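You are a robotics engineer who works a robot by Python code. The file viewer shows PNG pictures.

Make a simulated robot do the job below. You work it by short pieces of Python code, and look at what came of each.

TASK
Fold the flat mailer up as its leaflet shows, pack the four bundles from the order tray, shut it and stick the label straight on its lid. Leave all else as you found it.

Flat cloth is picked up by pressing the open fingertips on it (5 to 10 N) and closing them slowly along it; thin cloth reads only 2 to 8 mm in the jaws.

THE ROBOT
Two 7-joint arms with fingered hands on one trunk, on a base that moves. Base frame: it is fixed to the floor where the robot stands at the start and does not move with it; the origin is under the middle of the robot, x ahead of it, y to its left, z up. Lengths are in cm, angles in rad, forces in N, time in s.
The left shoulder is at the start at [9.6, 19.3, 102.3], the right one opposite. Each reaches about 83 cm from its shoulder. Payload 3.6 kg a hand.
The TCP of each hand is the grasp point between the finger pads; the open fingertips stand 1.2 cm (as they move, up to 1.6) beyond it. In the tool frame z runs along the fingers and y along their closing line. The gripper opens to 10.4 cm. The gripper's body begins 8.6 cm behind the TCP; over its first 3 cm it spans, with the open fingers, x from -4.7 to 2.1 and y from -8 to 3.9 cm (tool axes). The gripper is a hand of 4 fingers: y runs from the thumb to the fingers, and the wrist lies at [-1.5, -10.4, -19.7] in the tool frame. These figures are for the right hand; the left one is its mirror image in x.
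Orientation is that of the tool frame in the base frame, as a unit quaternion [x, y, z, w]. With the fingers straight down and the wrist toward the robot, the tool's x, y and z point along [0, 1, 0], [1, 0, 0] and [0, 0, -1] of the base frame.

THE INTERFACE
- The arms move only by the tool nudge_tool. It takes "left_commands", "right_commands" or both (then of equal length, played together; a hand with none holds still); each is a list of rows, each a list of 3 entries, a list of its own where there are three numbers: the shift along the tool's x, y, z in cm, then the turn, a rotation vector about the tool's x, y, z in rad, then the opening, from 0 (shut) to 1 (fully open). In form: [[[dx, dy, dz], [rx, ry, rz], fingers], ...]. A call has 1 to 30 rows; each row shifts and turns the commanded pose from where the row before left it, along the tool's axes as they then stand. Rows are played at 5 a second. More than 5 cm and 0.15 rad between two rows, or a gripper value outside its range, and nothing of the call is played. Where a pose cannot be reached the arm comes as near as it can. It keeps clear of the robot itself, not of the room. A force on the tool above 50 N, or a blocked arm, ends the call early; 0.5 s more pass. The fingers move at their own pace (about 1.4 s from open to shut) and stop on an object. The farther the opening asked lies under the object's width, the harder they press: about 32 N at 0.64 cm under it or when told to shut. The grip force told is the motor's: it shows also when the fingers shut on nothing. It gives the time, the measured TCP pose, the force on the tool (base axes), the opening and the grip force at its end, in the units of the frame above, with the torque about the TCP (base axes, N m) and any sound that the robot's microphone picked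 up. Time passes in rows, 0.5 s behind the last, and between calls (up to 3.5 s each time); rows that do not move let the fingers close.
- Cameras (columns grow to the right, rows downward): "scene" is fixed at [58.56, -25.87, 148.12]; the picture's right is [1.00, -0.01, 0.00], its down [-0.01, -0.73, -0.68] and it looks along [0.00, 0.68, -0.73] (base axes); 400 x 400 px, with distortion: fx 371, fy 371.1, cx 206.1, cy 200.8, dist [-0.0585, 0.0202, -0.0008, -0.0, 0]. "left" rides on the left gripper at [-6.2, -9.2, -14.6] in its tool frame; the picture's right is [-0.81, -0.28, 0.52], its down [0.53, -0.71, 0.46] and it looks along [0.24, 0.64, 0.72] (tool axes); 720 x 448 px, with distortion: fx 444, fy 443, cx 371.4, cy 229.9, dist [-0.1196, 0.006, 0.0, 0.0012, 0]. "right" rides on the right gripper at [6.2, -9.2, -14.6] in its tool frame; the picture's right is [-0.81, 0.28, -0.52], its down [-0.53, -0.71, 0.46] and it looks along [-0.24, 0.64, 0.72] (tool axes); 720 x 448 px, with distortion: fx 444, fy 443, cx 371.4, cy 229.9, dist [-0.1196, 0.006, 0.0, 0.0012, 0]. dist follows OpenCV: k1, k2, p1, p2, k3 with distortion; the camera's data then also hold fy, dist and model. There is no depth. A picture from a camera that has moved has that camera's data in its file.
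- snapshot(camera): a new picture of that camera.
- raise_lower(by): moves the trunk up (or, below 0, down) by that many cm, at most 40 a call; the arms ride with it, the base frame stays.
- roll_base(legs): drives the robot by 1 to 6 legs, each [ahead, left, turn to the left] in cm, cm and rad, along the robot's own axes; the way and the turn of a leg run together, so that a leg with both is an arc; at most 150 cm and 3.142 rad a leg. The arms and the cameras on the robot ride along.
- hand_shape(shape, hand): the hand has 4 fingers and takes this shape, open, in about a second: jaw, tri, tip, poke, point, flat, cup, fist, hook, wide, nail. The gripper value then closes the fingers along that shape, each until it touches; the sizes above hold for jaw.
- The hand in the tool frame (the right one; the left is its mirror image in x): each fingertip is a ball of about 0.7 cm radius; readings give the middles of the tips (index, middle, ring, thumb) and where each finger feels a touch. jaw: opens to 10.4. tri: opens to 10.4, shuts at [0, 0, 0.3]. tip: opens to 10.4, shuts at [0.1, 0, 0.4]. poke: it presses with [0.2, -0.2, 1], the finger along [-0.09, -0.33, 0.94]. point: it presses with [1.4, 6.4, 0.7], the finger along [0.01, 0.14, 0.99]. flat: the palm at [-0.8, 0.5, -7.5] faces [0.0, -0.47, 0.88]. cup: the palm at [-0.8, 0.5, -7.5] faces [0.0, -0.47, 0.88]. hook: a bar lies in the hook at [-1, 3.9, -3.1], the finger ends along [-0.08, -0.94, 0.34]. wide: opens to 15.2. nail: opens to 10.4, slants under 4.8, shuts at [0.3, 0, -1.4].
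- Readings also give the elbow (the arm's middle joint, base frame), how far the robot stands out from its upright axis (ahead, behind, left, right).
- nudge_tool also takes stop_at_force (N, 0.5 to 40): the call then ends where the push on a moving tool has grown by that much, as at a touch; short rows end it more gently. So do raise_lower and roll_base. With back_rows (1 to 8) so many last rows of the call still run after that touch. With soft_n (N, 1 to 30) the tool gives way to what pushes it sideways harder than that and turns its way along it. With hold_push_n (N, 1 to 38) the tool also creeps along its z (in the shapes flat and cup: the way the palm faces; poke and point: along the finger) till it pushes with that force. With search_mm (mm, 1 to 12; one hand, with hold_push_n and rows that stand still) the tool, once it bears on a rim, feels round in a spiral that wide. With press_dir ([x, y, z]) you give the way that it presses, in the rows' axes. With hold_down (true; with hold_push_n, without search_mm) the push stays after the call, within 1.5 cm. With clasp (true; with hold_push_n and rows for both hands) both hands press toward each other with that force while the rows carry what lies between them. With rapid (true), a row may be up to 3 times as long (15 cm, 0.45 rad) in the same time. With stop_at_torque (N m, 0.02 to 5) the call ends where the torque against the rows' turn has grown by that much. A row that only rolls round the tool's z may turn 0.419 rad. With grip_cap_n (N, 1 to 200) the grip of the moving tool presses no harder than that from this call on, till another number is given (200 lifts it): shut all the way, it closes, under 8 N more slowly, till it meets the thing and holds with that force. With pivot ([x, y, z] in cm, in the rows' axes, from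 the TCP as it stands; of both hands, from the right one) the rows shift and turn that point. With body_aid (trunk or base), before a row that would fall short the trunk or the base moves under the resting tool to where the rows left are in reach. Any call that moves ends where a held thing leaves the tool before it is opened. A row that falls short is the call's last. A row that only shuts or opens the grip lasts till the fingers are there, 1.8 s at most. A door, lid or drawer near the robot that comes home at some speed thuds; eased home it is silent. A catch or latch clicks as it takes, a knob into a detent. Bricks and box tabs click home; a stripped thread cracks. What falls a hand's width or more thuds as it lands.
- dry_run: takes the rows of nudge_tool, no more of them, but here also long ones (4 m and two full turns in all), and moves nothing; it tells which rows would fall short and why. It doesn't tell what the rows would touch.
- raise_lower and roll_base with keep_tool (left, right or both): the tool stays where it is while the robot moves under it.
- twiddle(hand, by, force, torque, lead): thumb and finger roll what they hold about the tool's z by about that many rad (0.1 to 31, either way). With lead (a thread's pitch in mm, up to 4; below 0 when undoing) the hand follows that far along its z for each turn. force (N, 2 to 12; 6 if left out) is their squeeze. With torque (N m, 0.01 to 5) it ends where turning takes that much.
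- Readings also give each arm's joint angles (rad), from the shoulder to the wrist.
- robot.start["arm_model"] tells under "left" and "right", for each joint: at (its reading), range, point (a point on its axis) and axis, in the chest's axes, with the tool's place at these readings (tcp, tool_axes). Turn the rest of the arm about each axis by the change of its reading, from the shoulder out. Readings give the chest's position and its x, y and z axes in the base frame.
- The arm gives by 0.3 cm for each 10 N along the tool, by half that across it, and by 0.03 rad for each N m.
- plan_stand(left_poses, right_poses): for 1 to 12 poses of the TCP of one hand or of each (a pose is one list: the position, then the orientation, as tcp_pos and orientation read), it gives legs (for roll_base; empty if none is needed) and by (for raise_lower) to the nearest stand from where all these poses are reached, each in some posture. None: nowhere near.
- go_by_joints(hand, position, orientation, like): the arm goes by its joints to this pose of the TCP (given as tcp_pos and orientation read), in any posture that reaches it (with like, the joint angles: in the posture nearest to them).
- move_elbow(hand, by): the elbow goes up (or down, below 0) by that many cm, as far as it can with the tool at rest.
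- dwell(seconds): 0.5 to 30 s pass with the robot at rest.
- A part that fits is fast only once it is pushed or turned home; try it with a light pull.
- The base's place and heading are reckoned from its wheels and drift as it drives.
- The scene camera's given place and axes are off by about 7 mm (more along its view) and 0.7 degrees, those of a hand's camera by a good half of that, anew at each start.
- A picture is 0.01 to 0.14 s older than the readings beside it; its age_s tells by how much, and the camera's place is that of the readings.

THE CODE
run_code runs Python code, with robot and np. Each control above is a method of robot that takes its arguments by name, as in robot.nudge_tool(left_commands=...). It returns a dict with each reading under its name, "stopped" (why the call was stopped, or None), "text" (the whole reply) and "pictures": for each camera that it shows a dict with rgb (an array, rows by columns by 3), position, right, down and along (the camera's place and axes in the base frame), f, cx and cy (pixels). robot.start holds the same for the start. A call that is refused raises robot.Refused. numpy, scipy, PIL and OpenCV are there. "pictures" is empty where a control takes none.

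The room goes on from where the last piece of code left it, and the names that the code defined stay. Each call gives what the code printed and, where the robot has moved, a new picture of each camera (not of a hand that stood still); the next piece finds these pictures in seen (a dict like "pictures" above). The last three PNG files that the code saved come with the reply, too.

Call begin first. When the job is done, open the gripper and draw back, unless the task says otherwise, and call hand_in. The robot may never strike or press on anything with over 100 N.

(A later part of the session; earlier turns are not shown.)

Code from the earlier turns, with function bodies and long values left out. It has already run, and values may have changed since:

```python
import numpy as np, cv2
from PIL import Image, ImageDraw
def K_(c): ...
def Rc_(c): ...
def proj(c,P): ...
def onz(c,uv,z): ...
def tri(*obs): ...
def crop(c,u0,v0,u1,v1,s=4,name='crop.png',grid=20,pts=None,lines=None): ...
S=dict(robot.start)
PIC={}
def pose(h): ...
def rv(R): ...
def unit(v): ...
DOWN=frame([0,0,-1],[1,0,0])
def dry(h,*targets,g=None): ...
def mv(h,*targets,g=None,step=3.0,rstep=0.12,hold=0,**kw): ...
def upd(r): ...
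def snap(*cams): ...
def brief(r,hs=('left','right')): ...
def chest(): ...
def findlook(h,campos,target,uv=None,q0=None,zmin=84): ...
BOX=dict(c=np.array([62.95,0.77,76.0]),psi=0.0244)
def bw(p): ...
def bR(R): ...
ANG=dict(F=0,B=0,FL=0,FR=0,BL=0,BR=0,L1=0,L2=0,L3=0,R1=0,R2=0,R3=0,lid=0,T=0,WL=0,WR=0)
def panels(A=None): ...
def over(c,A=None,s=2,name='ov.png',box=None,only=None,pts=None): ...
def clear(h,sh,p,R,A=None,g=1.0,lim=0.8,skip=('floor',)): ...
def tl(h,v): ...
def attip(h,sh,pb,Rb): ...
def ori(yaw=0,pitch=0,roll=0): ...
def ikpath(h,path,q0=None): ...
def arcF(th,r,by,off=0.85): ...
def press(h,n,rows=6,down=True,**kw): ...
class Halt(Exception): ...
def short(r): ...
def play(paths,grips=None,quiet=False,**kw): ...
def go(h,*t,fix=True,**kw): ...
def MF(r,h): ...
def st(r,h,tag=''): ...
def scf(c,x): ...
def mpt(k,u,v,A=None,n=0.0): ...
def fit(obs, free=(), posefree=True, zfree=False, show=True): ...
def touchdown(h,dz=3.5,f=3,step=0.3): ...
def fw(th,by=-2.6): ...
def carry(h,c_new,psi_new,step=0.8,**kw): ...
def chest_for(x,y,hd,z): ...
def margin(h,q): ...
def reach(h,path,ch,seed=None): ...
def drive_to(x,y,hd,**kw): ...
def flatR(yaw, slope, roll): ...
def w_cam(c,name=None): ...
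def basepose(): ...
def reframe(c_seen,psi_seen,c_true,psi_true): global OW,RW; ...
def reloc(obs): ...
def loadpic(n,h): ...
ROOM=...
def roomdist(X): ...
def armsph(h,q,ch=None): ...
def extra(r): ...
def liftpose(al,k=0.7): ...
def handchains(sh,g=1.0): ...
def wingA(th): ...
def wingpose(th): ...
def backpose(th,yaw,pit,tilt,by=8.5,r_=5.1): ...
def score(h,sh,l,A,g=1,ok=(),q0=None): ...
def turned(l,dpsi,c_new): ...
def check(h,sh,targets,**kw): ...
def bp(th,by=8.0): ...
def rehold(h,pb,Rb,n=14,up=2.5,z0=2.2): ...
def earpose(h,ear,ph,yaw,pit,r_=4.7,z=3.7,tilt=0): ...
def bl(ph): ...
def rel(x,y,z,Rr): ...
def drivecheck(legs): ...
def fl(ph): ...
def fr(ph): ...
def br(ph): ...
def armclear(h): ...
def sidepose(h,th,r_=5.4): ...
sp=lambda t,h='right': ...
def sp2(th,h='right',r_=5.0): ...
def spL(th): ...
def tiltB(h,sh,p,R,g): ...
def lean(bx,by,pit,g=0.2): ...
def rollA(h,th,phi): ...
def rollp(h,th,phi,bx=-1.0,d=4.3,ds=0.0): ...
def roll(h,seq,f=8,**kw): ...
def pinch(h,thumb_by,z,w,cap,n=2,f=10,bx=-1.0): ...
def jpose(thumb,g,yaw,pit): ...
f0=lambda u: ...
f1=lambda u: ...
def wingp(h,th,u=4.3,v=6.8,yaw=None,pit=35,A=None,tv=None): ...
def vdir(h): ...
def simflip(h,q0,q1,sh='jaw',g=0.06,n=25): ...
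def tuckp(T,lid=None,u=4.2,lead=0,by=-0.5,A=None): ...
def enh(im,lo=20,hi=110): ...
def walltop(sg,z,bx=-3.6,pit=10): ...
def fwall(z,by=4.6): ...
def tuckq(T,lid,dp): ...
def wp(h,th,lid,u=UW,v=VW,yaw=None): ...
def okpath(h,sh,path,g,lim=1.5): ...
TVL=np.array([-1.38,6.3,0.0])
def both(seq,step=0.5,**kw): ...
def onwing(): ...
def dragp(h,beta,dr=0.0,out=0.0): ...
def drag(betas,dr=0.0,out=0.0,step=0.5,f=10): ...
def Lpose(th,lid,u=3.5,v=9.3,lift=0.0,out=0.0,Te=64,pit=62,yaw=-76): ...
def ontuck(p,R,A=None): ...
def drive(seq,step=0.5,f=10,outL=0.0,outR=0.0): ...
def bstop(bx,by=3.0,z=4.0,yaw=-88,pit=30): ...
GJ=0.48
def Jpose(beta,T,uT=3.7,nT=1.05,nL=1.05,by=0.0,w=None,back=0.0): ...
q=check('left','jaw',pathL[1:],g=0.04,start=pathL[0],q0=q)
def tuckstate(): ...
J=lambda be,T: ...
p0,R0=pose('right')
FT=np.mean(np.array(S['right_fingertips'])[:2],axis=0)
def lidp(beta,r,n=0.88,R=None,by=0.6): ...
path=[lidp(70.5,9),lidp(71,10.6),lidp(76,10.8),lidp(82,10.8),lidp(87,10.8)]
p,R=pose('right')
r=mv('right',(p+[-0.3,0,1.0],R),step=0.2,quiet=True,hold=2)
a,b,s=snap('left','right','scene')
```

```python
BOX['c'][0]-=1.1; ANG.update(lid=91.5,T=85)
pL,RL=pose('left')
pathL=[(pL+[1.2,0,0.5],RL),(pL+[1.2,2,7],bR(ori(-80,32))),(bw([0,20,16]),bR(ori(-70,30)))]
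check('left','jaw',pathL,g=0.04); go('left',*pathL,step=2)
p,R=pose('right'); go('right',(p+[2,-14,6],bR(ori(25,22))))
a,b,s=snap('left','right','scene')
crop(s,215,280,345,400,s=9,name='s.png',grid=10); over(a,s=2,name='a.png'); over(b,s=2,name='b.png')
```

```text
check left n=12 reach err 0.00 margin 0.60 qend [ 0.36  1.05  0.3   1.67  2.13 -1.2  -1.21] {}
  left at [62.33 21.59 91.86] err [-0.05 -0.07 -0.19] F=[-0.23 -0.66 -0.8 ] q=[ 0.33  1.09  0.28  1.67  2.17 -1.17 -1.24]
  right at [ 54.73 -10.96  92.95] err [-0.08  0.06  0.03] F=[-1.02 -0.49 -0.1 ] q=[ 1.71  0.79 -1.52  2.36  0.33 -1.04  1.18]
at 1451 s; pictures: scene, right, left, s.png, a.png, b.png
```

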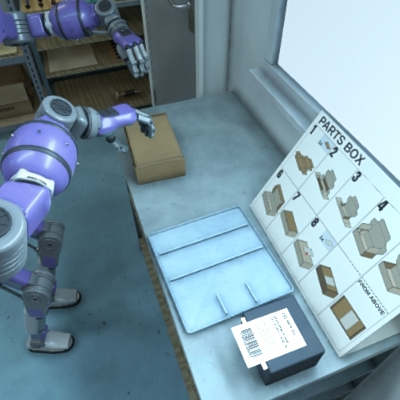

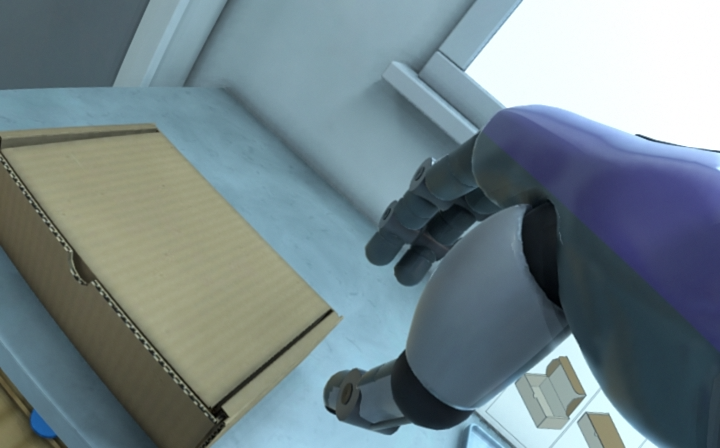

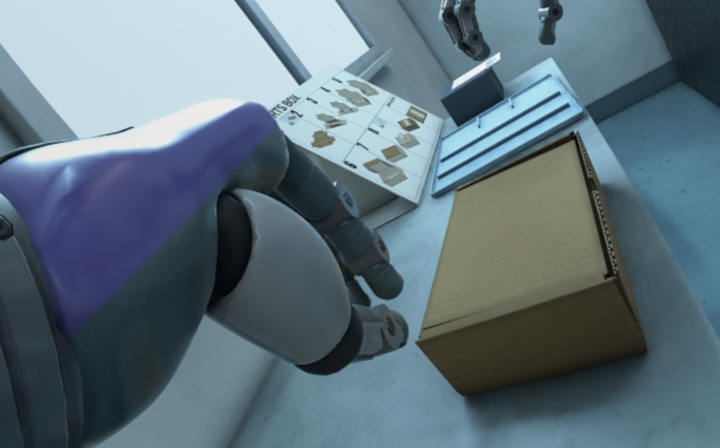

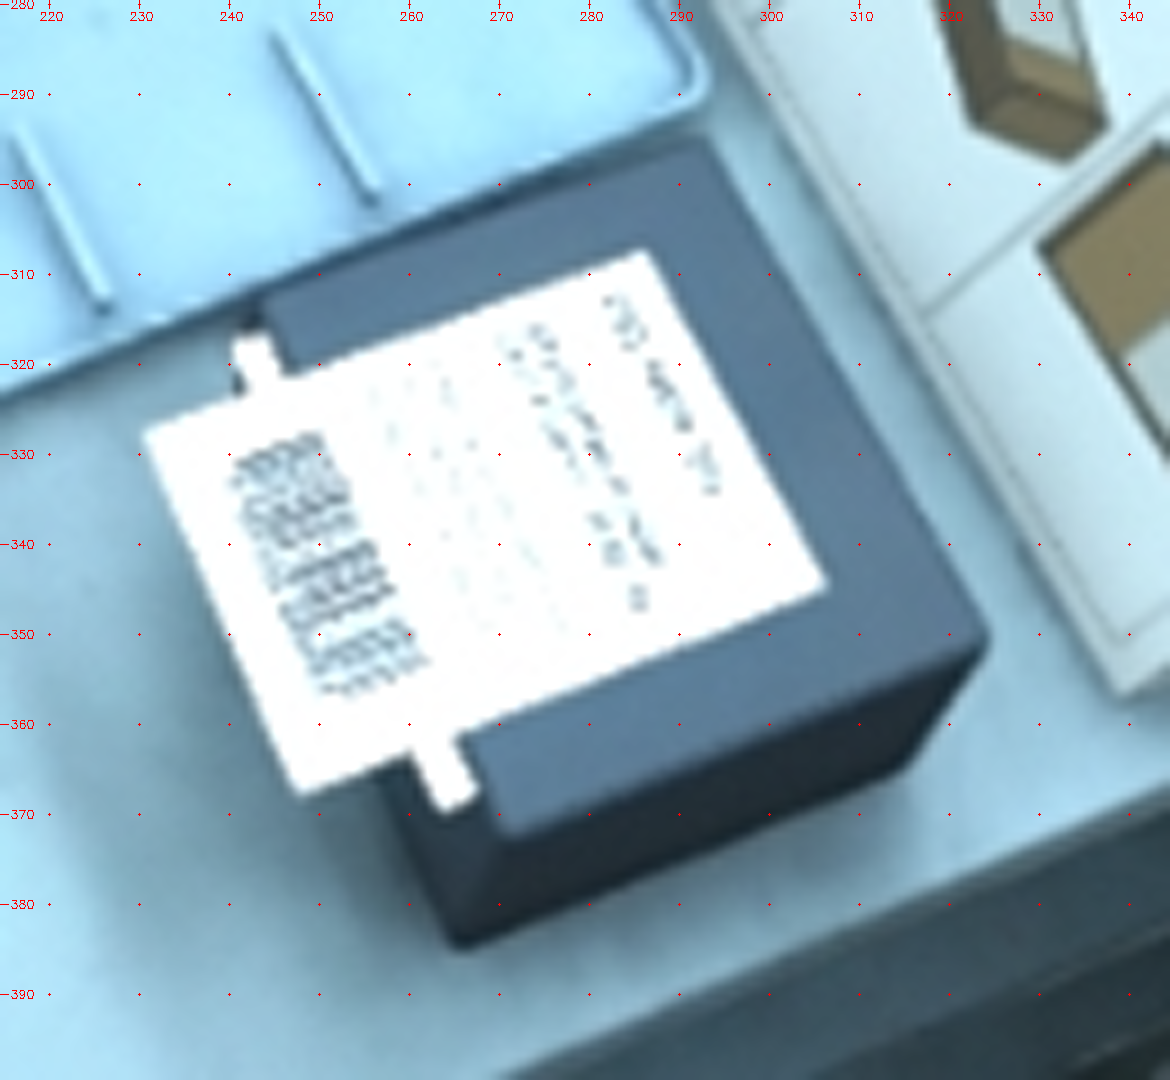

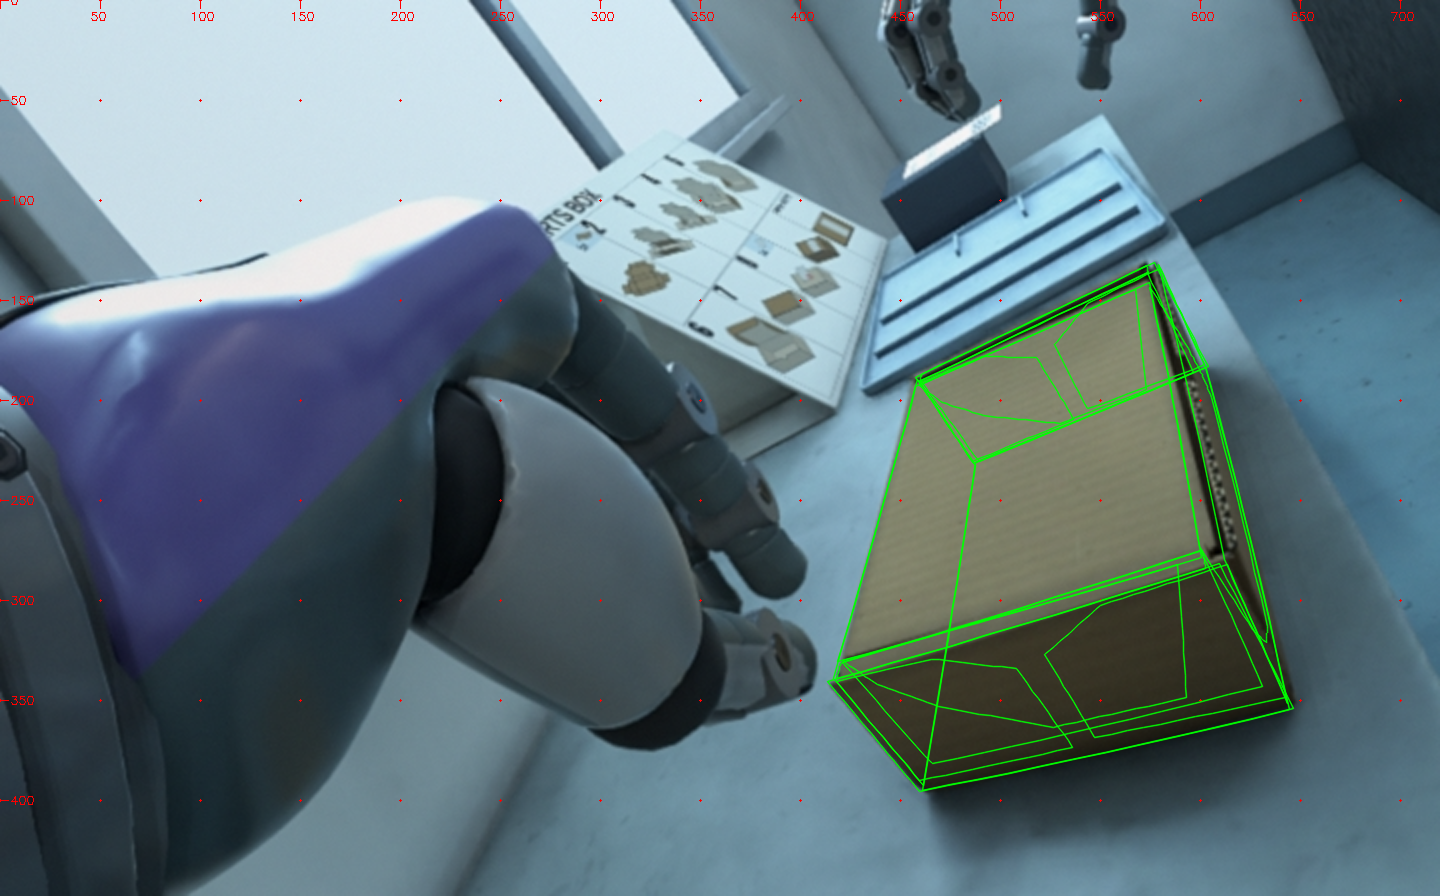

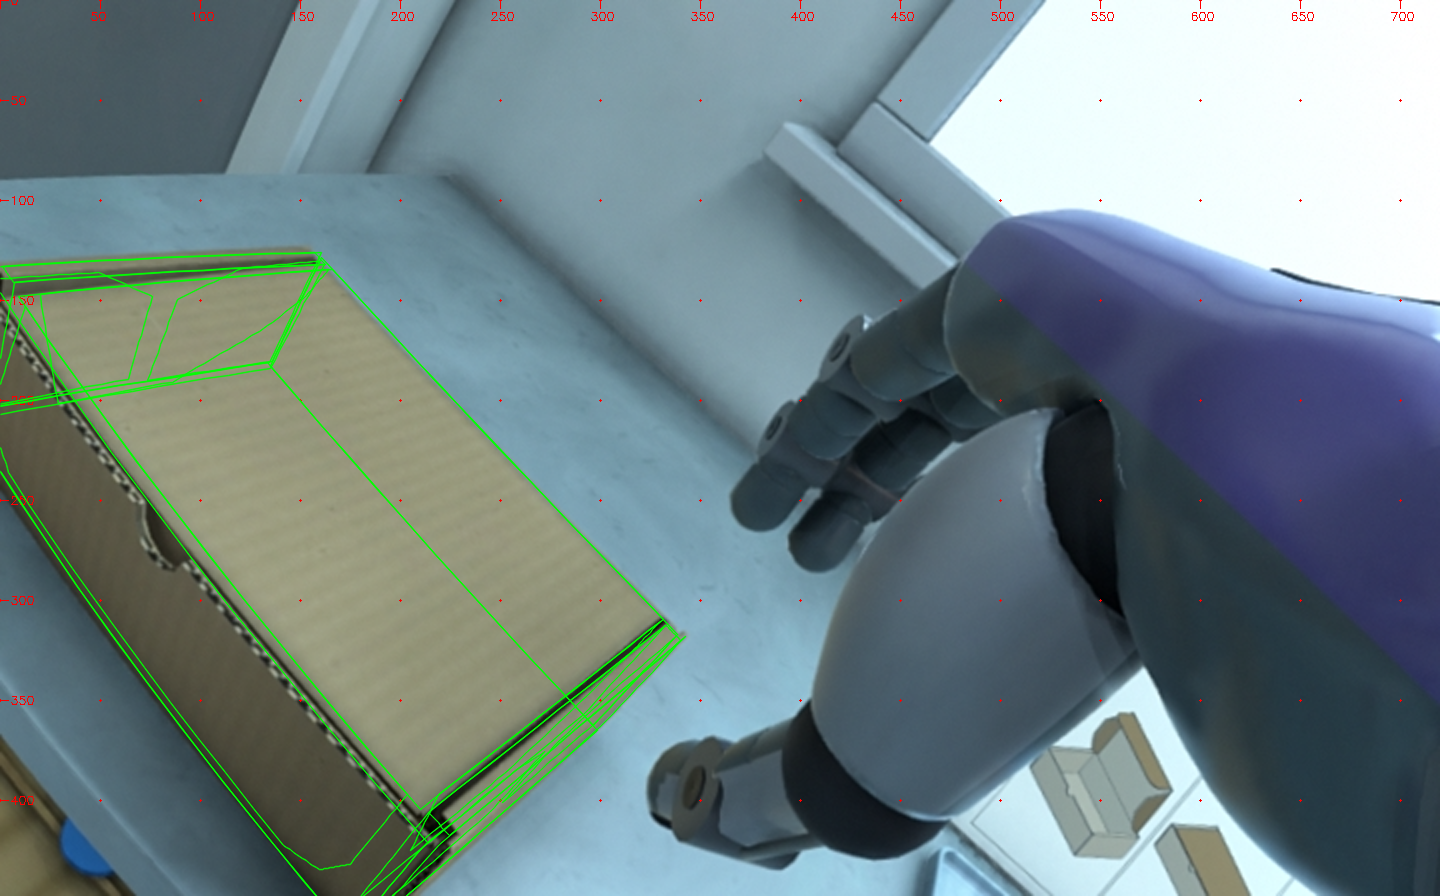

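```python
obs=[(a,('L1',0,-6.78,-0.15),(647,351)),(a,('L1',0,6.78,-0.15),(462,396)),(a,('L1',6.5,6.78,-0.15),(415,342)),(a,('F',6.3,11),(618,274)),(a,('F',6.3,-11),(579,133)),
     (b,('R1',6.5,6.78,-0.15),(343,317)),(b,('L1',6.5,6.78,-0.15),(155,124))]
fit(obs,free=['F'])
LS=[(230.3,328),(247.6,368.4),(306.6,344.4),(286,307.2)]
for z in (83.5,84,84.5): print(z,onz(s,LS,z).round(1).tolist())
print(tri((s,LS[0]),(a,(501,60))),tri((s,LS[3]),(a,(453,88))))
pick=(np.array([63.5,-65,84.3]),ori(0,80)); place=(bw([-4.6,-2,8.1]),bR(ori(0,78)))
res=[]
for x in (-2,4,10):
  for y in (-10,-20,-30):
    for hd in (-30,-15,0,15):
      for z in (98,106):
        ch=chest_for(x,y,hd,z); best=[]
        for t in (pick,place):
            m=max((reach('right',[t],ch,sd)[:2] for sd in (np.array([1.2,.4,-1.5,1.6,-1.2,-1.3,1.6]),np.array([.6,.2,-.8,1.5,-1.0,-1.0,1.2]))),key=lambda v:v[1]-5*v[0]); best.append(m)
        if best[0][0]<0.1 and best[1][0]<0.1: res.append((min(best[0][1],best[1][1]),x,y,hd,z,best))
for r_ in sorted(res,reverse=True)[:12]: print(r_)
```

```text
fit c [61.06  1.61 76.05] psi -2.50 deg {'F': np.float64(86.2)} res [ 3.3  0.9 -0.1  0.7 -0.  -1.4  0.4  0.7 -0.9 -1.7  1.9 -0.2  2.  -0.7]
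83.5 [[61.4, -59.4, 83.5], [61.5, -67.1, 83.5], [73.1, -66.8, 83.5], [72.9, -59.1, 83.5]]
84 [[61.3, -59.6, 84.0], [61.4, -67.2, 84.0], [72.9, -66.9, 84.0], [72.8, -59.3, 84.0]]
84.5 [[61.2, -59.8, 84.5], [61.3, -67.4, 84.5], [72.7, -67.1, 84.5], [72.6, -59.5, 84.5]]
(array([ 61.22, -59.34,  83.24]), array([0.26, 0.26])) (array([ 72.41, -59.29,  83.67]), array([0.45, 0.45]))
(np.float64(0.31), 10, -10, -15, 106, [(np.float64(0.0), np.float64(0.93)), (np.float64(0.0), np.float64(0.31))])
(np.float64(0.27), 10, -10, -15, 98, [(np.float64(0.0), np.float64(1.03)), (np.float64(0.0), np.float64(0.27))])
(np.float64(0.26), 4, -10, -15, 106, [(np.float64(0.0), np.float64(0.86)), (np.float64(0.0), np.float64(0.26))])
(np.float64(0.24), 4, -10, -15, 98, [(np.float64(0.0), np.float64(0.98)), (np.float64(0.0), np.float64(0.24))])
(np.float64(0.2), -2, -10, -15, 98, [(np.float64(0.0), np.float64(0.91)), (np.float64(0.0), np.float64(0.2))])
(np.float64(0.14), 10, -10, -30, 106, [(np.float64(0.0), np.float64(0.74)), (np.float64(0.0), np.float64(0.14))])
(np.float64(0.14), -2, -30, 15, 98, [(np.float64(0.0), np.float64(0.31)), (np.float64(0.0), np.float64(0.14))])
(np.float64(0.13), 4, -20, 0, 98, [(np.float64(0.0), np.float64(0.13)), (np.float64(0.0), np.float64(0.17))])
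(np.float64(0.12), 10, -20, 0, 98, [(np.float64(0.0), np.float64(0.12)), (np.float64(0.0), np.float64(0.16))])
(np.float64(0.12), 4, -30, 15, 98, [(np.float64(0.0), np.float64(0.4)), (np.float64(0.0), np.float64(0.12))])
(np.float64(0.09), 10, -10, -30, 98, [(np.float64(0.0), np.float64(0.84)), (np.float64(0.0), np.float64(0.09))])
(np.float64(0.09), -2, -20, 0, 98, [(np.float64(0.0), np.float64(0.09)), (np.float64(0.0), np.float64(0.16))])
at 1451 s; pictures: none, as the robot has not moved
```

```python
lpress=attip('left',TVL*[-1,1,1],[4,-2,7.3],ori(-70,30))
res=[]
for x in (6,10,14):
  for y in (5,0.6,-5):
    for hd in (-10,-15,-22):
      for z in (100,106,112):
        ch=chest_for(x,y,hd,z); best=[]
        for t in (pick,place):
            m=max((reach('right',[t],ch,sd)[:2] for sd in (np.array([1.2,.4,-1.5,1.6,-1.2,-1.3,1.6]),)),key=lambda v:v[1]-5*v[0]); best.append(m)
        best.append(reach('left',[lpress],ch,np.array([.8,.8,-.2,1.5,1.9,-1.1,-1.2]))[:2])
        if all(m[0]<0.1 for m in best): res.append((float(min(m[1] for m in best)),x,y,hd,z,[float(m[1]) for m in best]))
for r_ in sorted(res,reverse=True)[:14]: print(r_)
```

```text
at 1451 s; pictures: none, as the robot has not moved
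```

```python
SR=[np.array([1.2,.4,-1.5,1.6,-1.2,-1.3,1.6]),np.array([.6,.2,-.8,1.5,-1.0,-1.0,1.2]),np.array([1.0,.8,-.5,1.2,.5,-.8,-.3])]
def best(h,t,ch,seeds): 
    o=[reach(h,[t],ch,sd) for sd in seeds]; w,m,q=max(o,key=lambda v:v[1]-5*v[0]); return float(w),float(m),q[0]
for st_ in ((10,0.6,-15,106),(10,-5,-15,106),(10,-10,-15,106),(14,-10,-15,106),(14,-5,-10,106),(14,-12,-5,106),(14,-14,-10,106)):
    ch=chest_for(*st_); print(st_,best('right',pick,ch,SR),best('right',place,ch,SR),best('left',lpress,ch,[np.array([.8,.8,-.2,1.5,1.9,-1.1,-1.2]),np.array([.3,1.1,.3,1.7,2.1,-1.2,-1.2])]))
```

```text
(10, 0.6, -15, 106) (0.58, 0.16, array([ 1.46,  0.66,  0.03,  0.2 , -0.46,  1.25,  0.94])) (0.0, 0.6, array([ 1.16,  0.24, -1.6 ,  1.91, -1.46, -1.41,  1.56])) (0.0, 0.6, array([ 0.81,  0.89, -0.15,  1.91,  1.7 , -0.92, -0.79]))
(10, -5, -15, 106) (0.0, 0.86, array([ 1.04,  0.61,  0.11,  0.89, -0.34,  0.9 ,  0.98])) (0.0, 0.47, array([ 1.15,  0.06, -1.62,  1.78, -1.47, -1.43,  1.53])) (0.0, 0.66, array([ 0.68,  0.96,  0.  ,  1.85,  1.88, -0.98, -0.96]))
(10, -10, -15, 106) (0.0, 1.14, array([ 0.95,  0.88, -0.43,  1.17,  0.56,  0.78,  0.44])) (0.0, 0.31, array([ 1.13, -0.09, -1.64,  1.62, -1.48, -1.46,  1.52])) (0.0, 0.74, array([ 0.59,  0.97,  0.16,  1.77,  1.97, -1.1 , -1.07]))
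(14, -10, -15, 106) (0.0, 1.2, array([ 0.76,  0.94, -0.32,  1.31,  0.61,  0.78,  0.41])) (0.0, 0.33, array([ 1.07, -0.07, -1.69,  1.71, -1.54, -1.5 ,  1.46])) (0.0, 0.59, array([ 0.41,  0.89,  0.34,  1.93,  1.91, -1.13, -1.02]))
(14, -5, -10, 106) (0.0, 1.06, array([ 0.73,  1.03, -0.28,  1.1 ,  0.61,  0.94,  0.55])) (0.0, 0.52, array([ 0.72,  0.11, -1.32,  1.9 , -1.81, -1.15,  1.48])) (0.0, 0.55, array([ 0.7 ,  0.94, -0.08,  1.97,  1.82, -0.96, -0.89]))
(14, -12, -5, 106) (0.0, 1.06, array([0.32, 0.93, 0.14, 1.45, 0.62, 0.77, 0.38])) (0.0, 0.38, array([ 1.06, -0.02, -1.63,  1.73, -1.57, -1.59,  1.41])) (0.0, 0.7, array([ 0.79,  0.94, -0.09,  1.81,  1.94, -1.1 , -1.05]))
(14, -14, -10, 106) (0.0, 1.01, array([ 0.48,  0.91, -0.05,  1.5 ,  0.64,  0.71,  0.3 ])) (0.0, 0.26, array([ 1.06, -0.14, -1.67,  1.61, -1.55, -1.55,  1.45])) (0.0, 0.7, array([ 0.54,  0.96,  0.2 ,  1.81,  2.  , -1.16, -1.11]))
at 1451 s; pictures: none, as the robot has not moved
```

```python
t=(np.array([63,-30,96.]),ori(5,35))
check('right','jaw',[(np.array([60,-16,95.]),ori(22,25)),t],g=GJ); print(dry('right',(np.array([60,-16,95.]),ori(22,25)),t))
```

```text
check right n=10 reach err 0.00 margin 0.19 qend [ 1.63  1.12 -1.37  2.11  0.14 -0.66  1.28] {}
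every row is in reach
right fingertips at the last pose, as now bent (base frame): [[57.8, 33.5, 97.3], [58.5, 32.0, 97.3], [59.0, 30.4, 97.7], [53.1, 30.8, 93.7]]
at 1451 s; pictures: scene
```

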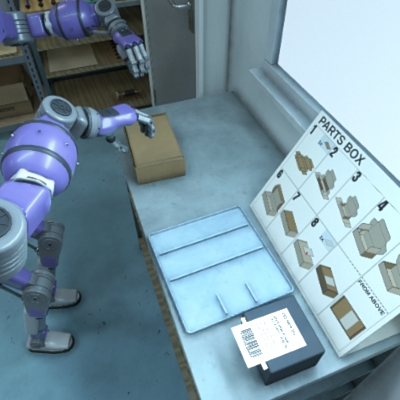

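```python
go('right',(np.array([60,-16,95.]),ori(22,25)),t)
go('right',(np.array([62,-42,95.]),ori(-5,45)))
r=drive_to(12,-7,-14.8,keep_tool='both')
r=upd(robot.raise_lower(by=-10,keep_tool='both')); brief(r); print(chest()[0],S['left_joint angles'],S['right_joint angles'])
a,b,s=snap('left','right','scene'); over(a,s=2,name='a.png'); crop(b,0,0,720,448,s=2,name='b.png',grid=50)
for c_ in findlook('right',np.array([50,-56,100.]),[69,-63,84],uv=(200,260),zmin=90)[:4]: print(np.round(c_[0],2),c_[2],c_[4],rv(c_[3]@DOWN.T))
```

```text
right at [ 63.02 -30.03  96.24] err [ 0.02 -0.03  0.24] F=[0.36 0.72 0.2 ] q=[ 1.63  1.12 -1.37  2.1   0.16 -0.65  1.27]
  right at [ 62.05 -41.98  94.95] err [ 0.05  0.02 -0.05] F=[0.26 0.44 0.7 ] q=[ 1.31  1.27 -1.15  1.97 -0.39 -0.51  1.73]
t=1458.6 stop=None
  left p=[62.36 21.62 91.89] F=[ 0.12 -0.26 -0.1 ] T=[ 0.02 -0.02  0.02] w=0.43 gf=0.1
  right p=[ 62.06 -41.94  94.96] F=[-0.25  0.19 -0.7 ] T=[ 0.01 -0.01  0.  ] w=4.98 gf=0.0
  ! stops so far: 1
base [ 12.2  -7.3 -14.7] stands out [60.9, 26.0, 64.4, 54.4]
t=1460.8 stop=None
  left p=[62.37 21.61 92.01] F=[ 0.64  0.31 -0.4 ] T=[ 0.02 -0.01  0.03] w=0.43 gf=0.0
  right p=[ 62.03 -41.88  95.07] F=[-0.35 -0.41 -0.6 ] T=[-0.02 -0.    0.  ] w=4.98 gf=0.0
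  ! stops so far: 1
[ 19.25  -9.31 107.62] [0.183, 1.15, 0.78, 1.639, 2.274, -1.44, -1.147] [1.548, 1.299, -1.072, 2.353, 0.035, -0.855, 1.393]
1.92 [ 63.82 -66.1   93.43] [ 1.79  1.3  -1.07  1.65  1.04 -0.72 -0.06] [-0.48 -0.34  0.11]
2.2 [ 65.09 -64.76  94.34] [ 1.83  1.25 -1.07  1.64  1.08 -0.78 -0.38] [-0.66 -0.29  0.35]
2.44 [ 66.12 -63.04  94.82] [ 1.87  1.21 -1.09  1.66  1.1  -0.83 -0.66] [-0.83 -0.24  0.59]
2.65 [ 66.83 -61.1   94.82] [ 1.9   1.18 -1.13  1.69  1.1  -0.89 -0.91] [-1.   -0.18  0.83]
at 1461 s; pictures: scene, right, a.png, b.png
```

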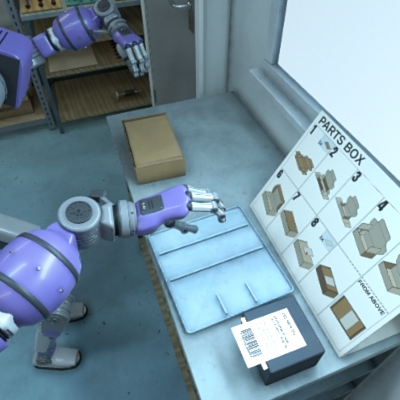

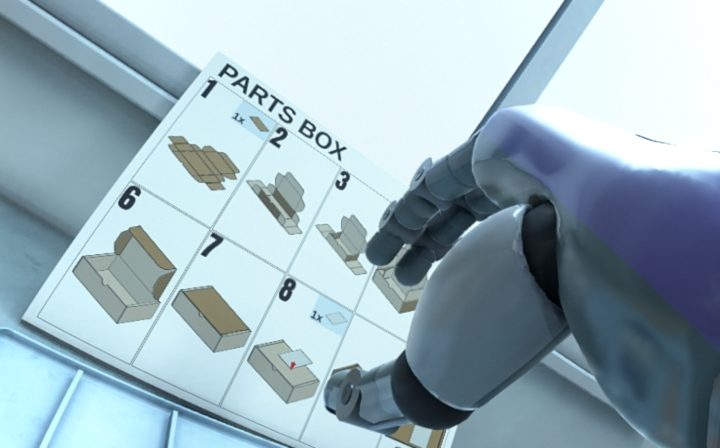

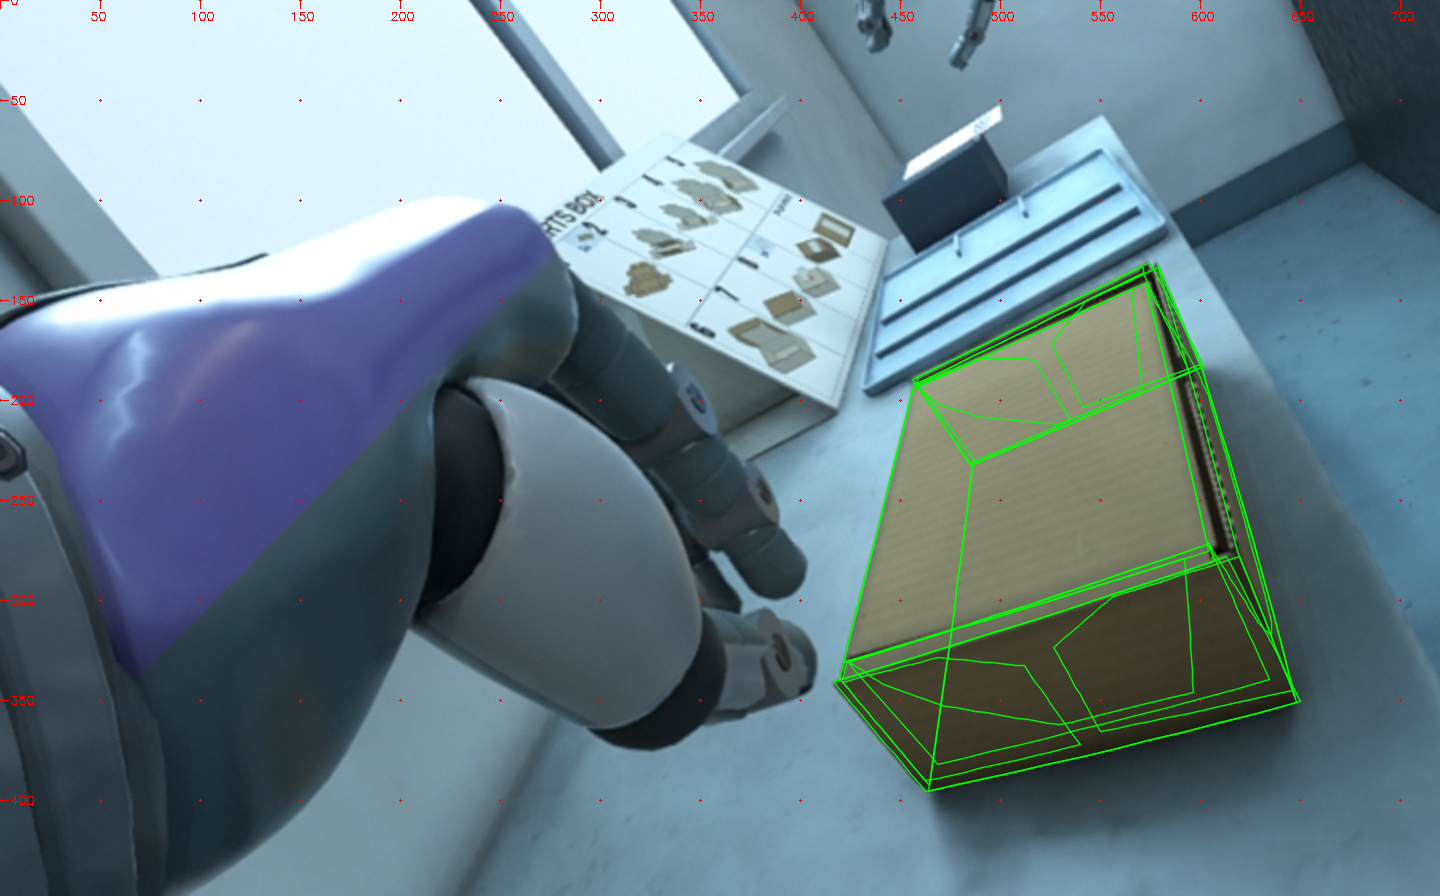

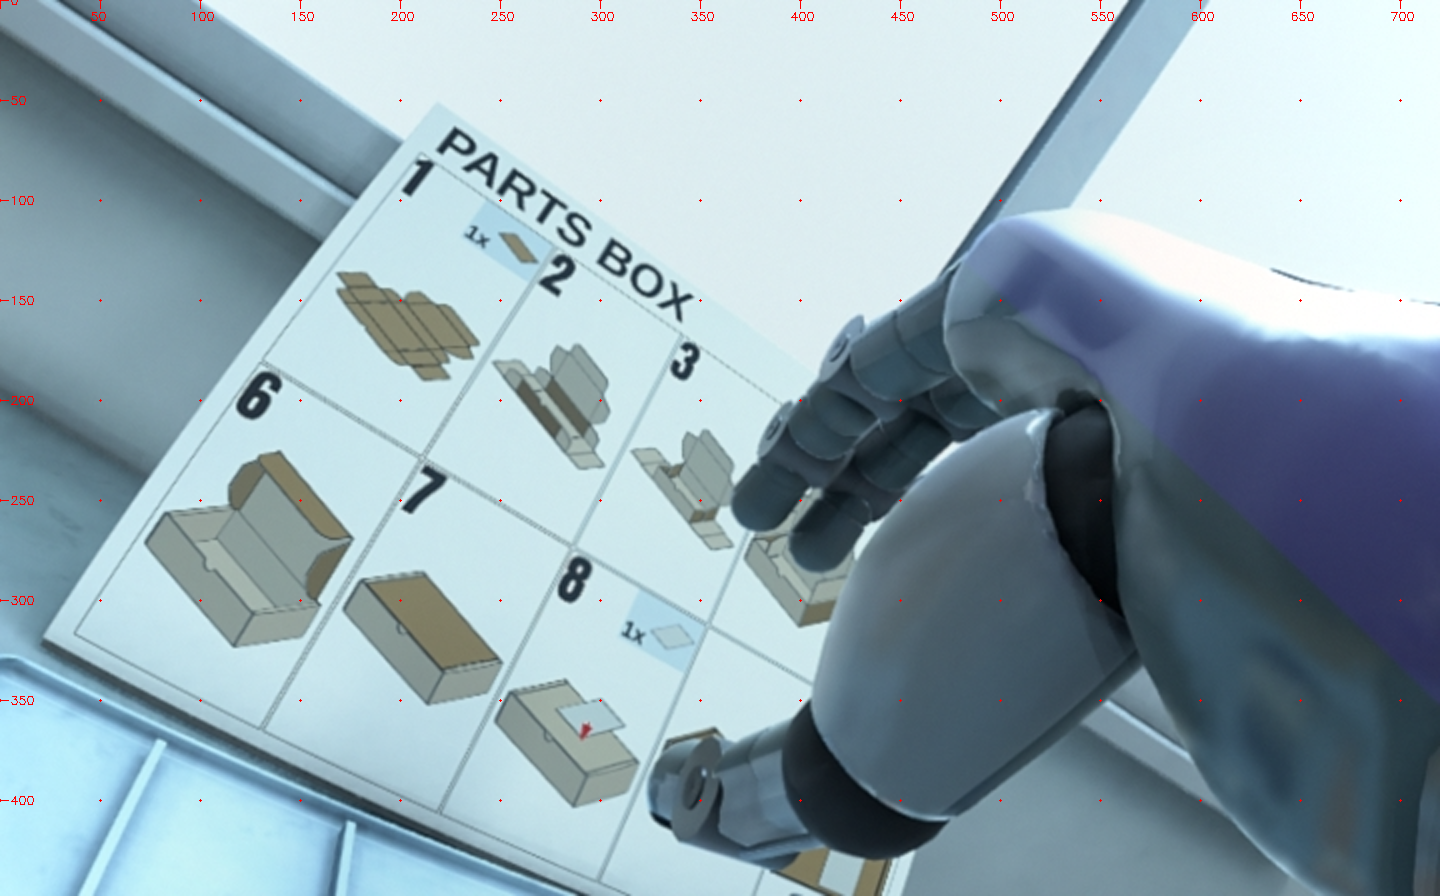

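```python
c_=findlook('right',np.array([50,-56,100.]),[69,-63,84],uv=(200,260),zmin=90)[0]
look1=(c_[2]+[-1,0,1],c_[3])
check('right','jaw',[look1],g=GJ); print(dry('right',look1))
go('right',look1)
b1=snap('right'); crop(b1,0,0,720,448,s=2,name='b.png',grid=50);
```

```text
check right n=10 reach err 0.00 margin 0.21 qend [ 1.89  1.34 -1.17  1.68  1.07 -0.72 -0.05] {}
every row is in reach
right fingertips at the last pose, as now bent (base frame): [[70.0, -0.4, 94.7], [70.5, -1.8, 95.5], [71.0, -3.1, 96.7], [64.8, -4.0, 93.2]]
  right at [ 62.85 -66.14  94.35] err [ 0.03 -0.03 -0.08] F=[-0.39 -0.5  -0.5 ] q=[ 1.85  1.34 -1.12  1.68  1.07 -0.73 -0.06]
at 1464 s; pictures: scene, right, b.png
```

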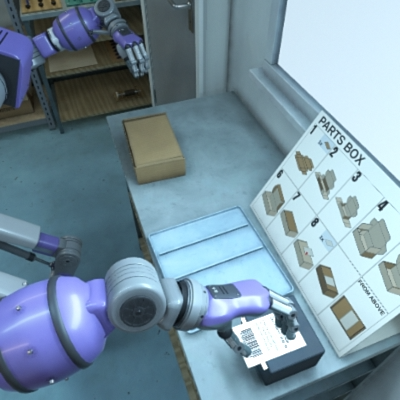

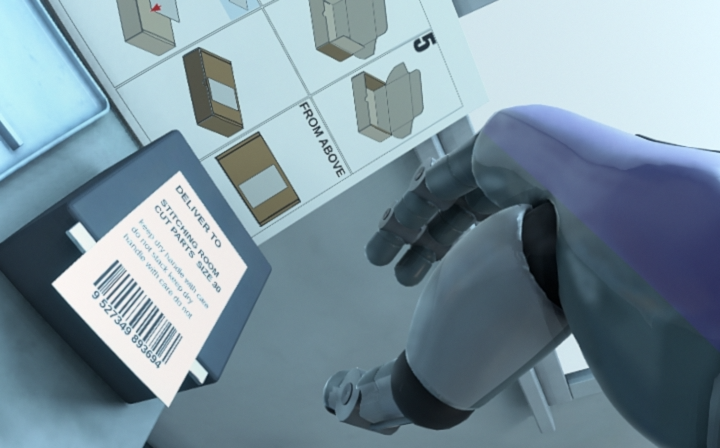

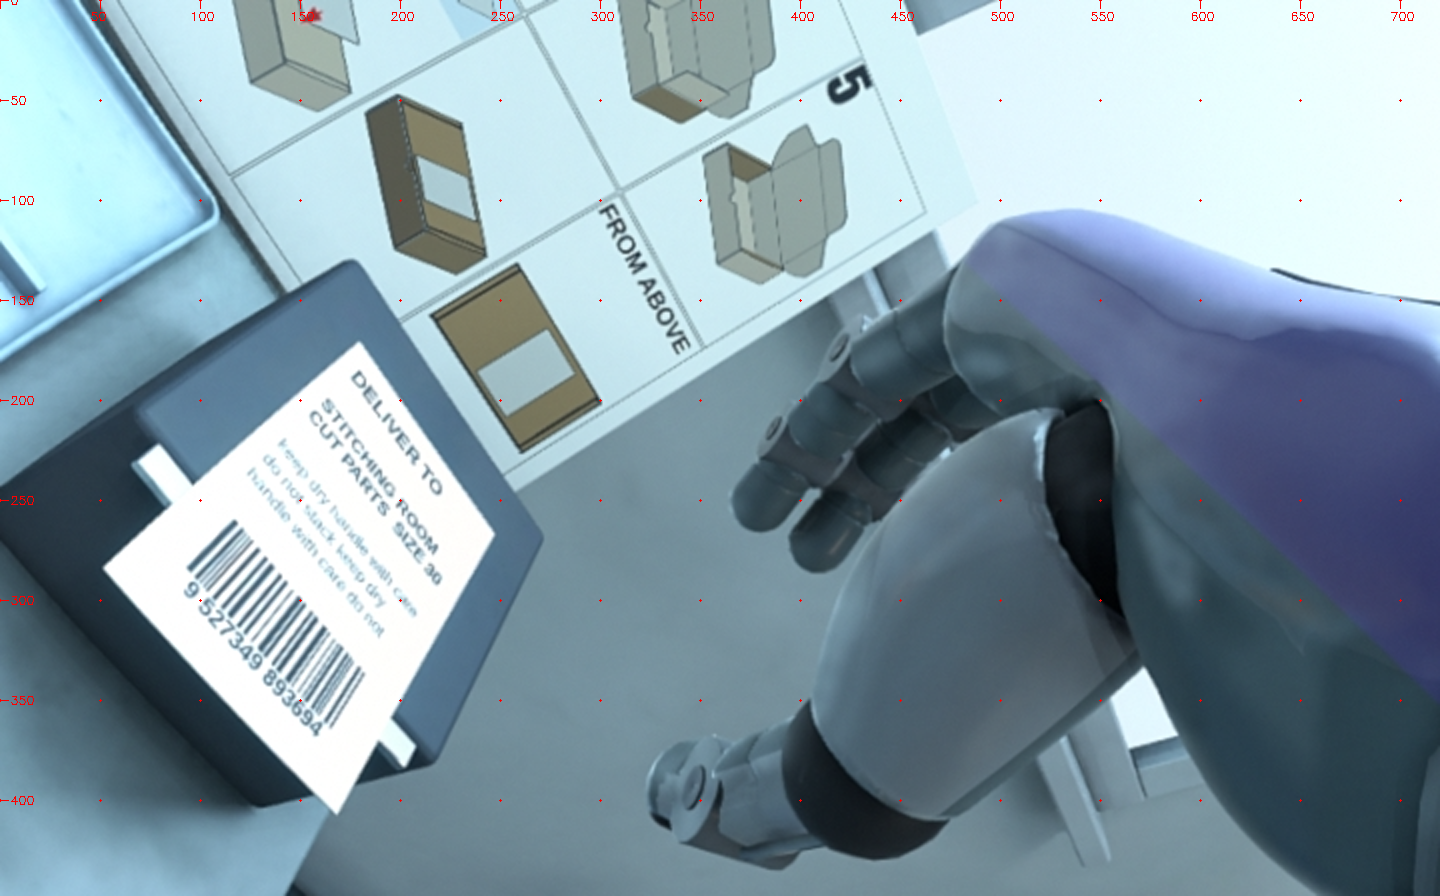

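```python
def undist(c,uv):
    n=cv2.undistortPointsIter(np.array(uv,float).reshape(-1,1,2),K_(c),np.array(c['dist'],float),None,None,(3,50,1e-9)).reshape(-1,2); return n
def warp(c,quad,W,H,m=40,name=None):
    Hm=cv2.getPerspectiveTransform(np.float32([[m,m],[W+m,m],[W+m,H+m],[m,H+m]]),undist(c,quad).astype(np.float32))
    X,Y=np.meshgrid(np.arange(W+2*m),np.arange(H+2*m)); n=cv2.perspectiveTransform(np.c_[X.ravel(),Y.ravel()].astype(np.float64).reshape(-1,1,2),Hm).reshape(-1,2)
    uv=proj(c,c['position']+10*np.c_[n,np.ones(len(n))]@Rc_(c)).astype(np.float32)
    im=cv2.remap(np.ascontiguousarray(c['rgb']),uv[:,0].reshape(X.shape),uv[:,1].reshape(X.shape),cv2.INTER_CUBIC)
    if name: Image.fromarray(im).save(name)
    return im
warp(b1,[(259.3,131.3),(300.5,201),(260.8,226.5),(214.3,157.5)],1140,690,name='c.png')
def fitquad(c,quad,half=3.0,n=40,skip=None):
    # refine a bright quadrilateral's corners by fitting lines to its edges (in undistorted coordinates)
    g=cv2.GaussianBlur(c['rgb'][...,0].astype(np.float32),(0,0),0.6); quad=np.array(quad,float); U=undist(c,quad); lines=[]
    from scipy.ndimage import map_coordinates
    for i in range(4):
        pts=[]
        for t in np.linspace(.06,.94,n):
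            u=U[i]*(1-t)+U[(i+1)%4]*t; p=proj(c,c['position']+10*np.r_[u,1]@Rc_(c))[0]; d=unit(quad[(i+1)%4]-quad[i]); nn=np.array([d[1],-d[0]])
            if nn@(p-quad.mean(0))<0: nn=-nn
            ts=np.arange(-half,half+.01,.1); P=p+ts[:,None]*nn
            if P.min()<1 or P[:,0].max()>g.shape[1]-2 or P[:,1].max()>g.shape[0]-2: continue
            v=map_coordinates(g,[P[:,1],P[:,0]],order=1)
            if v[:5].mean()-v[-5:].mean()<25: continue
            mid=(v[:5].mean()+v[-5:].mean())/2; k=np.where((v[:-1]>=mid)&(v[1:]<mid))[0]
            if len(k): k=k[0]; pts.append(p+(ts[k]+.1*(v[k]-mid)/(v[k]-v[k+1]))*nn)
        if len(pts)<5: lines.append(np.cross(np.r_[U[i],1],np.r_[U[(i+1)%4],1])); print('edge',i,'not found'); continue
        u=undist(c,pts); vx,vy,x0,y0=cv2.fitLine(u.astype(np.float32)*400,cv2.DIST_HUBER,0.3,0.001,0.001).ravel(); lines.append(np.cross([x0/400,y0/400,1],[x0/400+vx,y0/400+vy,1]))
    out=[]
    for i in range(4):
        x=np.cross(lines[i-1],lines[i]); out.append(proj(c,c['position']+10*(x/x[2])@Rc_(c))[0])
    return np.array(out)
Q1=fitquad(b1,[(52,284),(168,407),(247.5,267),(179.5,170.5)]); print(Q1)
for i in range(4): print(tri((b1,Q1[i]),(s,LS[i])))
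```

```text
[[ 50.71 283.52]
 [168.   407.27]
 [247.17 266.52]
 [179.39 169.99]]
(array([ 61.64, -59.  ,  82.46]), array([0.01, 0.01]))
(array([ 61.65, -66.9 ,  82.63]), array([0.08, 0.08]))
(array([ 73.28, -66.68,  82.85]), array([0.07, 0.07]))
(array([ 73.19, -58.85,  82.85]), array([0.01, 0.01]))
at 1464 s; pictures: c.png
```

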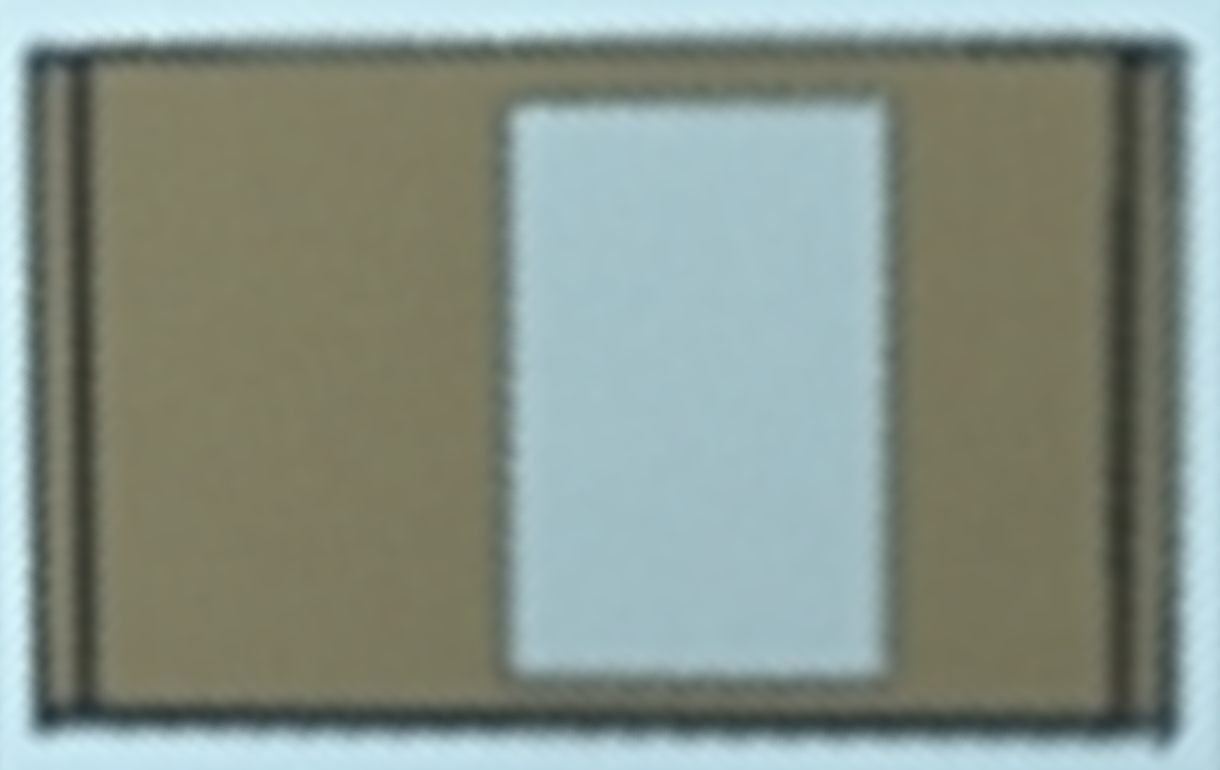

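```python
ROOM['disp']=([64,-70.5,76],[77,-55.5,83]); ROOM['tray']=([52.5,-54,76],[78.5,-26,77.5])
look2=(np.array([55,-68,88.]),ori(0,52,-10))
pre=(np.array([57.5,-63,83.3]),ori(1,76))
q=check('right','jaw',[look2],g=GJ); q=check('right','jaw',[pre],g=0.2,start=look2,q0=q)
print(dry('right',look2,pre))
go('right',look2)
b2=snap('right'); crop(b2,0,0,720,448,s=2,name='b.png',grid=50,pts=[tri((b1,Q1[i]),(s,LS[i]))[0] for i in range(4)]);
```

```text
check right n=5 reach err 1.29 margin 0.04 qend [ 1.84  1.63 -1.73  1.75 -1.57 -0.48  2.96] {}
Traceback (most recent call last):
  File "code262", line 4, in <module>
    q=check('right','jaw',[look2],g=GJ); q=check('right','jaw',[pre],g=0.2,start=look2,q0=q)
  File "code69", line 8, in check
    if float(t.split('reach err ')[1].split()[0])>0.6: raise Halt('out of reach')
                                                       ^^^^^^^^^^^^^^^^^^^^^^^^^^
Halt: out of reach
at 1464 s; pictures: none, as the robot has not moved
```

```python
print(pose('right')[0], np.round(pose('right')[1],3))
print(np.round(S['right_joint angles'],2))
print(np.round(ori(0,78,0),3))
for nm,t in [('look2',(np.array([55,-68,88.]),ori(0,52,-10))),('look2b',(np.array([55,-66,87.]),ori(0,62,0))),('pre',(np.array([57.5,-63,83.]),ori(0,77,0))),('pre hi',(np.array([56,-63,88.]),ori(0,77,0)))]:
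    print(nm, dry('right',t))
print([k for k in S.keys()])
```

```text
[ 62.85 -66.14  94.35] [[-0.02  0.94  0.34]
 [ 0.88  0.18 -0.43]
 [-0.47  0.29 -0.83]]
[ 1.85  1.34 -1.12  1.68  1.07 -0.73 -0.06]
[[ 0.    0.21  0.98]
 [ 1.    0.    0.  ]
 [ 0.    0.98 -0.21]]
look2 every row is in reach
right fingertips at the last pose, as now bent (base frame): [[62.5, -5.3, 90.1], [62.9, -6.9, 90.3], [63.0, -8.6, 90.8], [58.8, -7.2, 85.1]]
look2b every row is in reach
right fingertips at the last pose, as now bent (base frame): [[61.4, -3.5, 89.6], [61.9, -5.1, 89.5], [62.2, -6.8, 89.8], [58.6, -5.0, 83.9]]
pre every row is in reach
right fingertips at the last pose, as now bent (base frame): [[62.0, 0.0, 86.0], [62.6, -1.6, 86.0], [62.8, -3.4, 86.1], [60.8, -1.1, 79.6]]
pre hi every row is in reach
right fingertips at the last pose, as now bent (base frame): [[60.6, -0.6, 91.0], [61.2, -2.2, 90.9], [61.4, -3.9, 91.1], [59.3, -1.6, 84.6]]
['stopped', 'text', 'time_s', 'left_tcp_pos', 'left_orientation', 'left_contact_force', 'left_torque', 'left_gripper_width', 'left_grasp_force', 'left_shape', 'left_fingertips', 'left_joint angles', 'left_elbow', 'right_tcp_pos', 'right_orientation', 'right_contact_force', 'right_torque', 'right_gripper_width', 'right_grasp_force', 'right_shape', 'right_fingertips', 'right_joint angles', 'right_elbow', 'trunk travel left (down, up)', 'robot x, y, heading', 'stands out', 'chest position', 'chest axes', 'pictures', 'arm_model', "right joints allow a turn about the tool's z of", 'left_mean force', 'right_mean force', "left joints allow a turn about the tool's z of", 'right hand out of reach, approached as far as the arm can', 'left_touch', 'stopped in row 14 (left hand)', 'left_still pressing with', 'right_touch', 'stopped in row 5 (left hand)',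 'the left wrist leant on something, up to 30 N', 'heard', 'stops so far', 'stopped in row 8 (left hand)', 'right_still pressing with', 'left hand out of reach, approached as far as the arm can', 'stopped in row 5 (right hand)', 'stopped in row 9 (right hand)', 'stopped in row 6 (right hand)', 'stopped in row 3 (right hand)', 'stopped in row 7 (right hand)', 'stopped in row 8 (right hand)', 'stopped in row 4 (left hand)', 'stopped in row 9 (left hand)', 'stopped in row 4 (right hand)']
at 1464 s; pictures: scene
```

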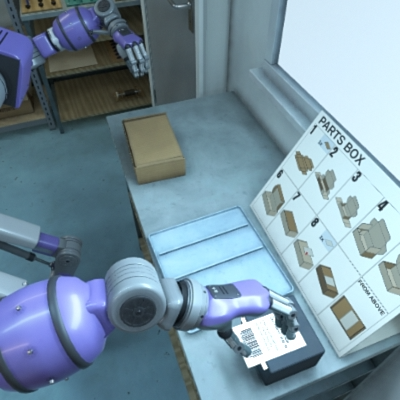

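```python
t1=(np.array([57,-66.5,92.]),ori(0,50,-10)); t2=(np.array([55,-66,87.5]),ori(0,60,0))
print(okpath('right','jaw',[t1,t2],0.48))
for pit in (65,70,74,77,80):
    print(pit, clear('right','jaw',np.array([62.4,-63,82.55]),ori(0,pit,0),None,0.3,2.5))
```

```text
(True, [], 'every row is in reach\nright fingertips at the last pose, as now bent (base frame): [[61.5, -3.4, 90.0], [62.0, -5.0, 90.')
65 {}
70 {}
74 {}
77 {}
80 {'table:wrist': 2.4}
at 1464 s; pictures: scene
```

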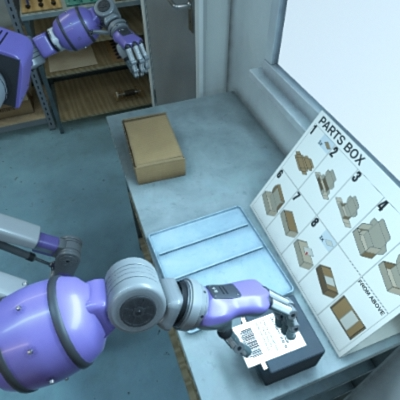

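```python
r=go('right',t1,t2,step=2.0,rstep=0.08,stop_at_force=8)
print(np.round(S['right_joint angles'],2), pose('right')[0])
b2,=snap('right') if isinstance(snap('right'),(list,tuple)) else (PIC['right'],)
print(b2['position'])
```

```text
right at [ 55.05 -65.91  87.53] err [0.05 0.09 0.03] F=[-0.53  0.61 -0.9 ] q=[-0.33  1.6   0.3   1.58  1.25  0.79  0.26]
[-0.33  1.6   0.3   1.58  1.25  0.79  0.26] [ 55.05 -65.91  87.53]
[ 38.38 -59.62  86.58]
at 1471 s; pictures: scene, right
```

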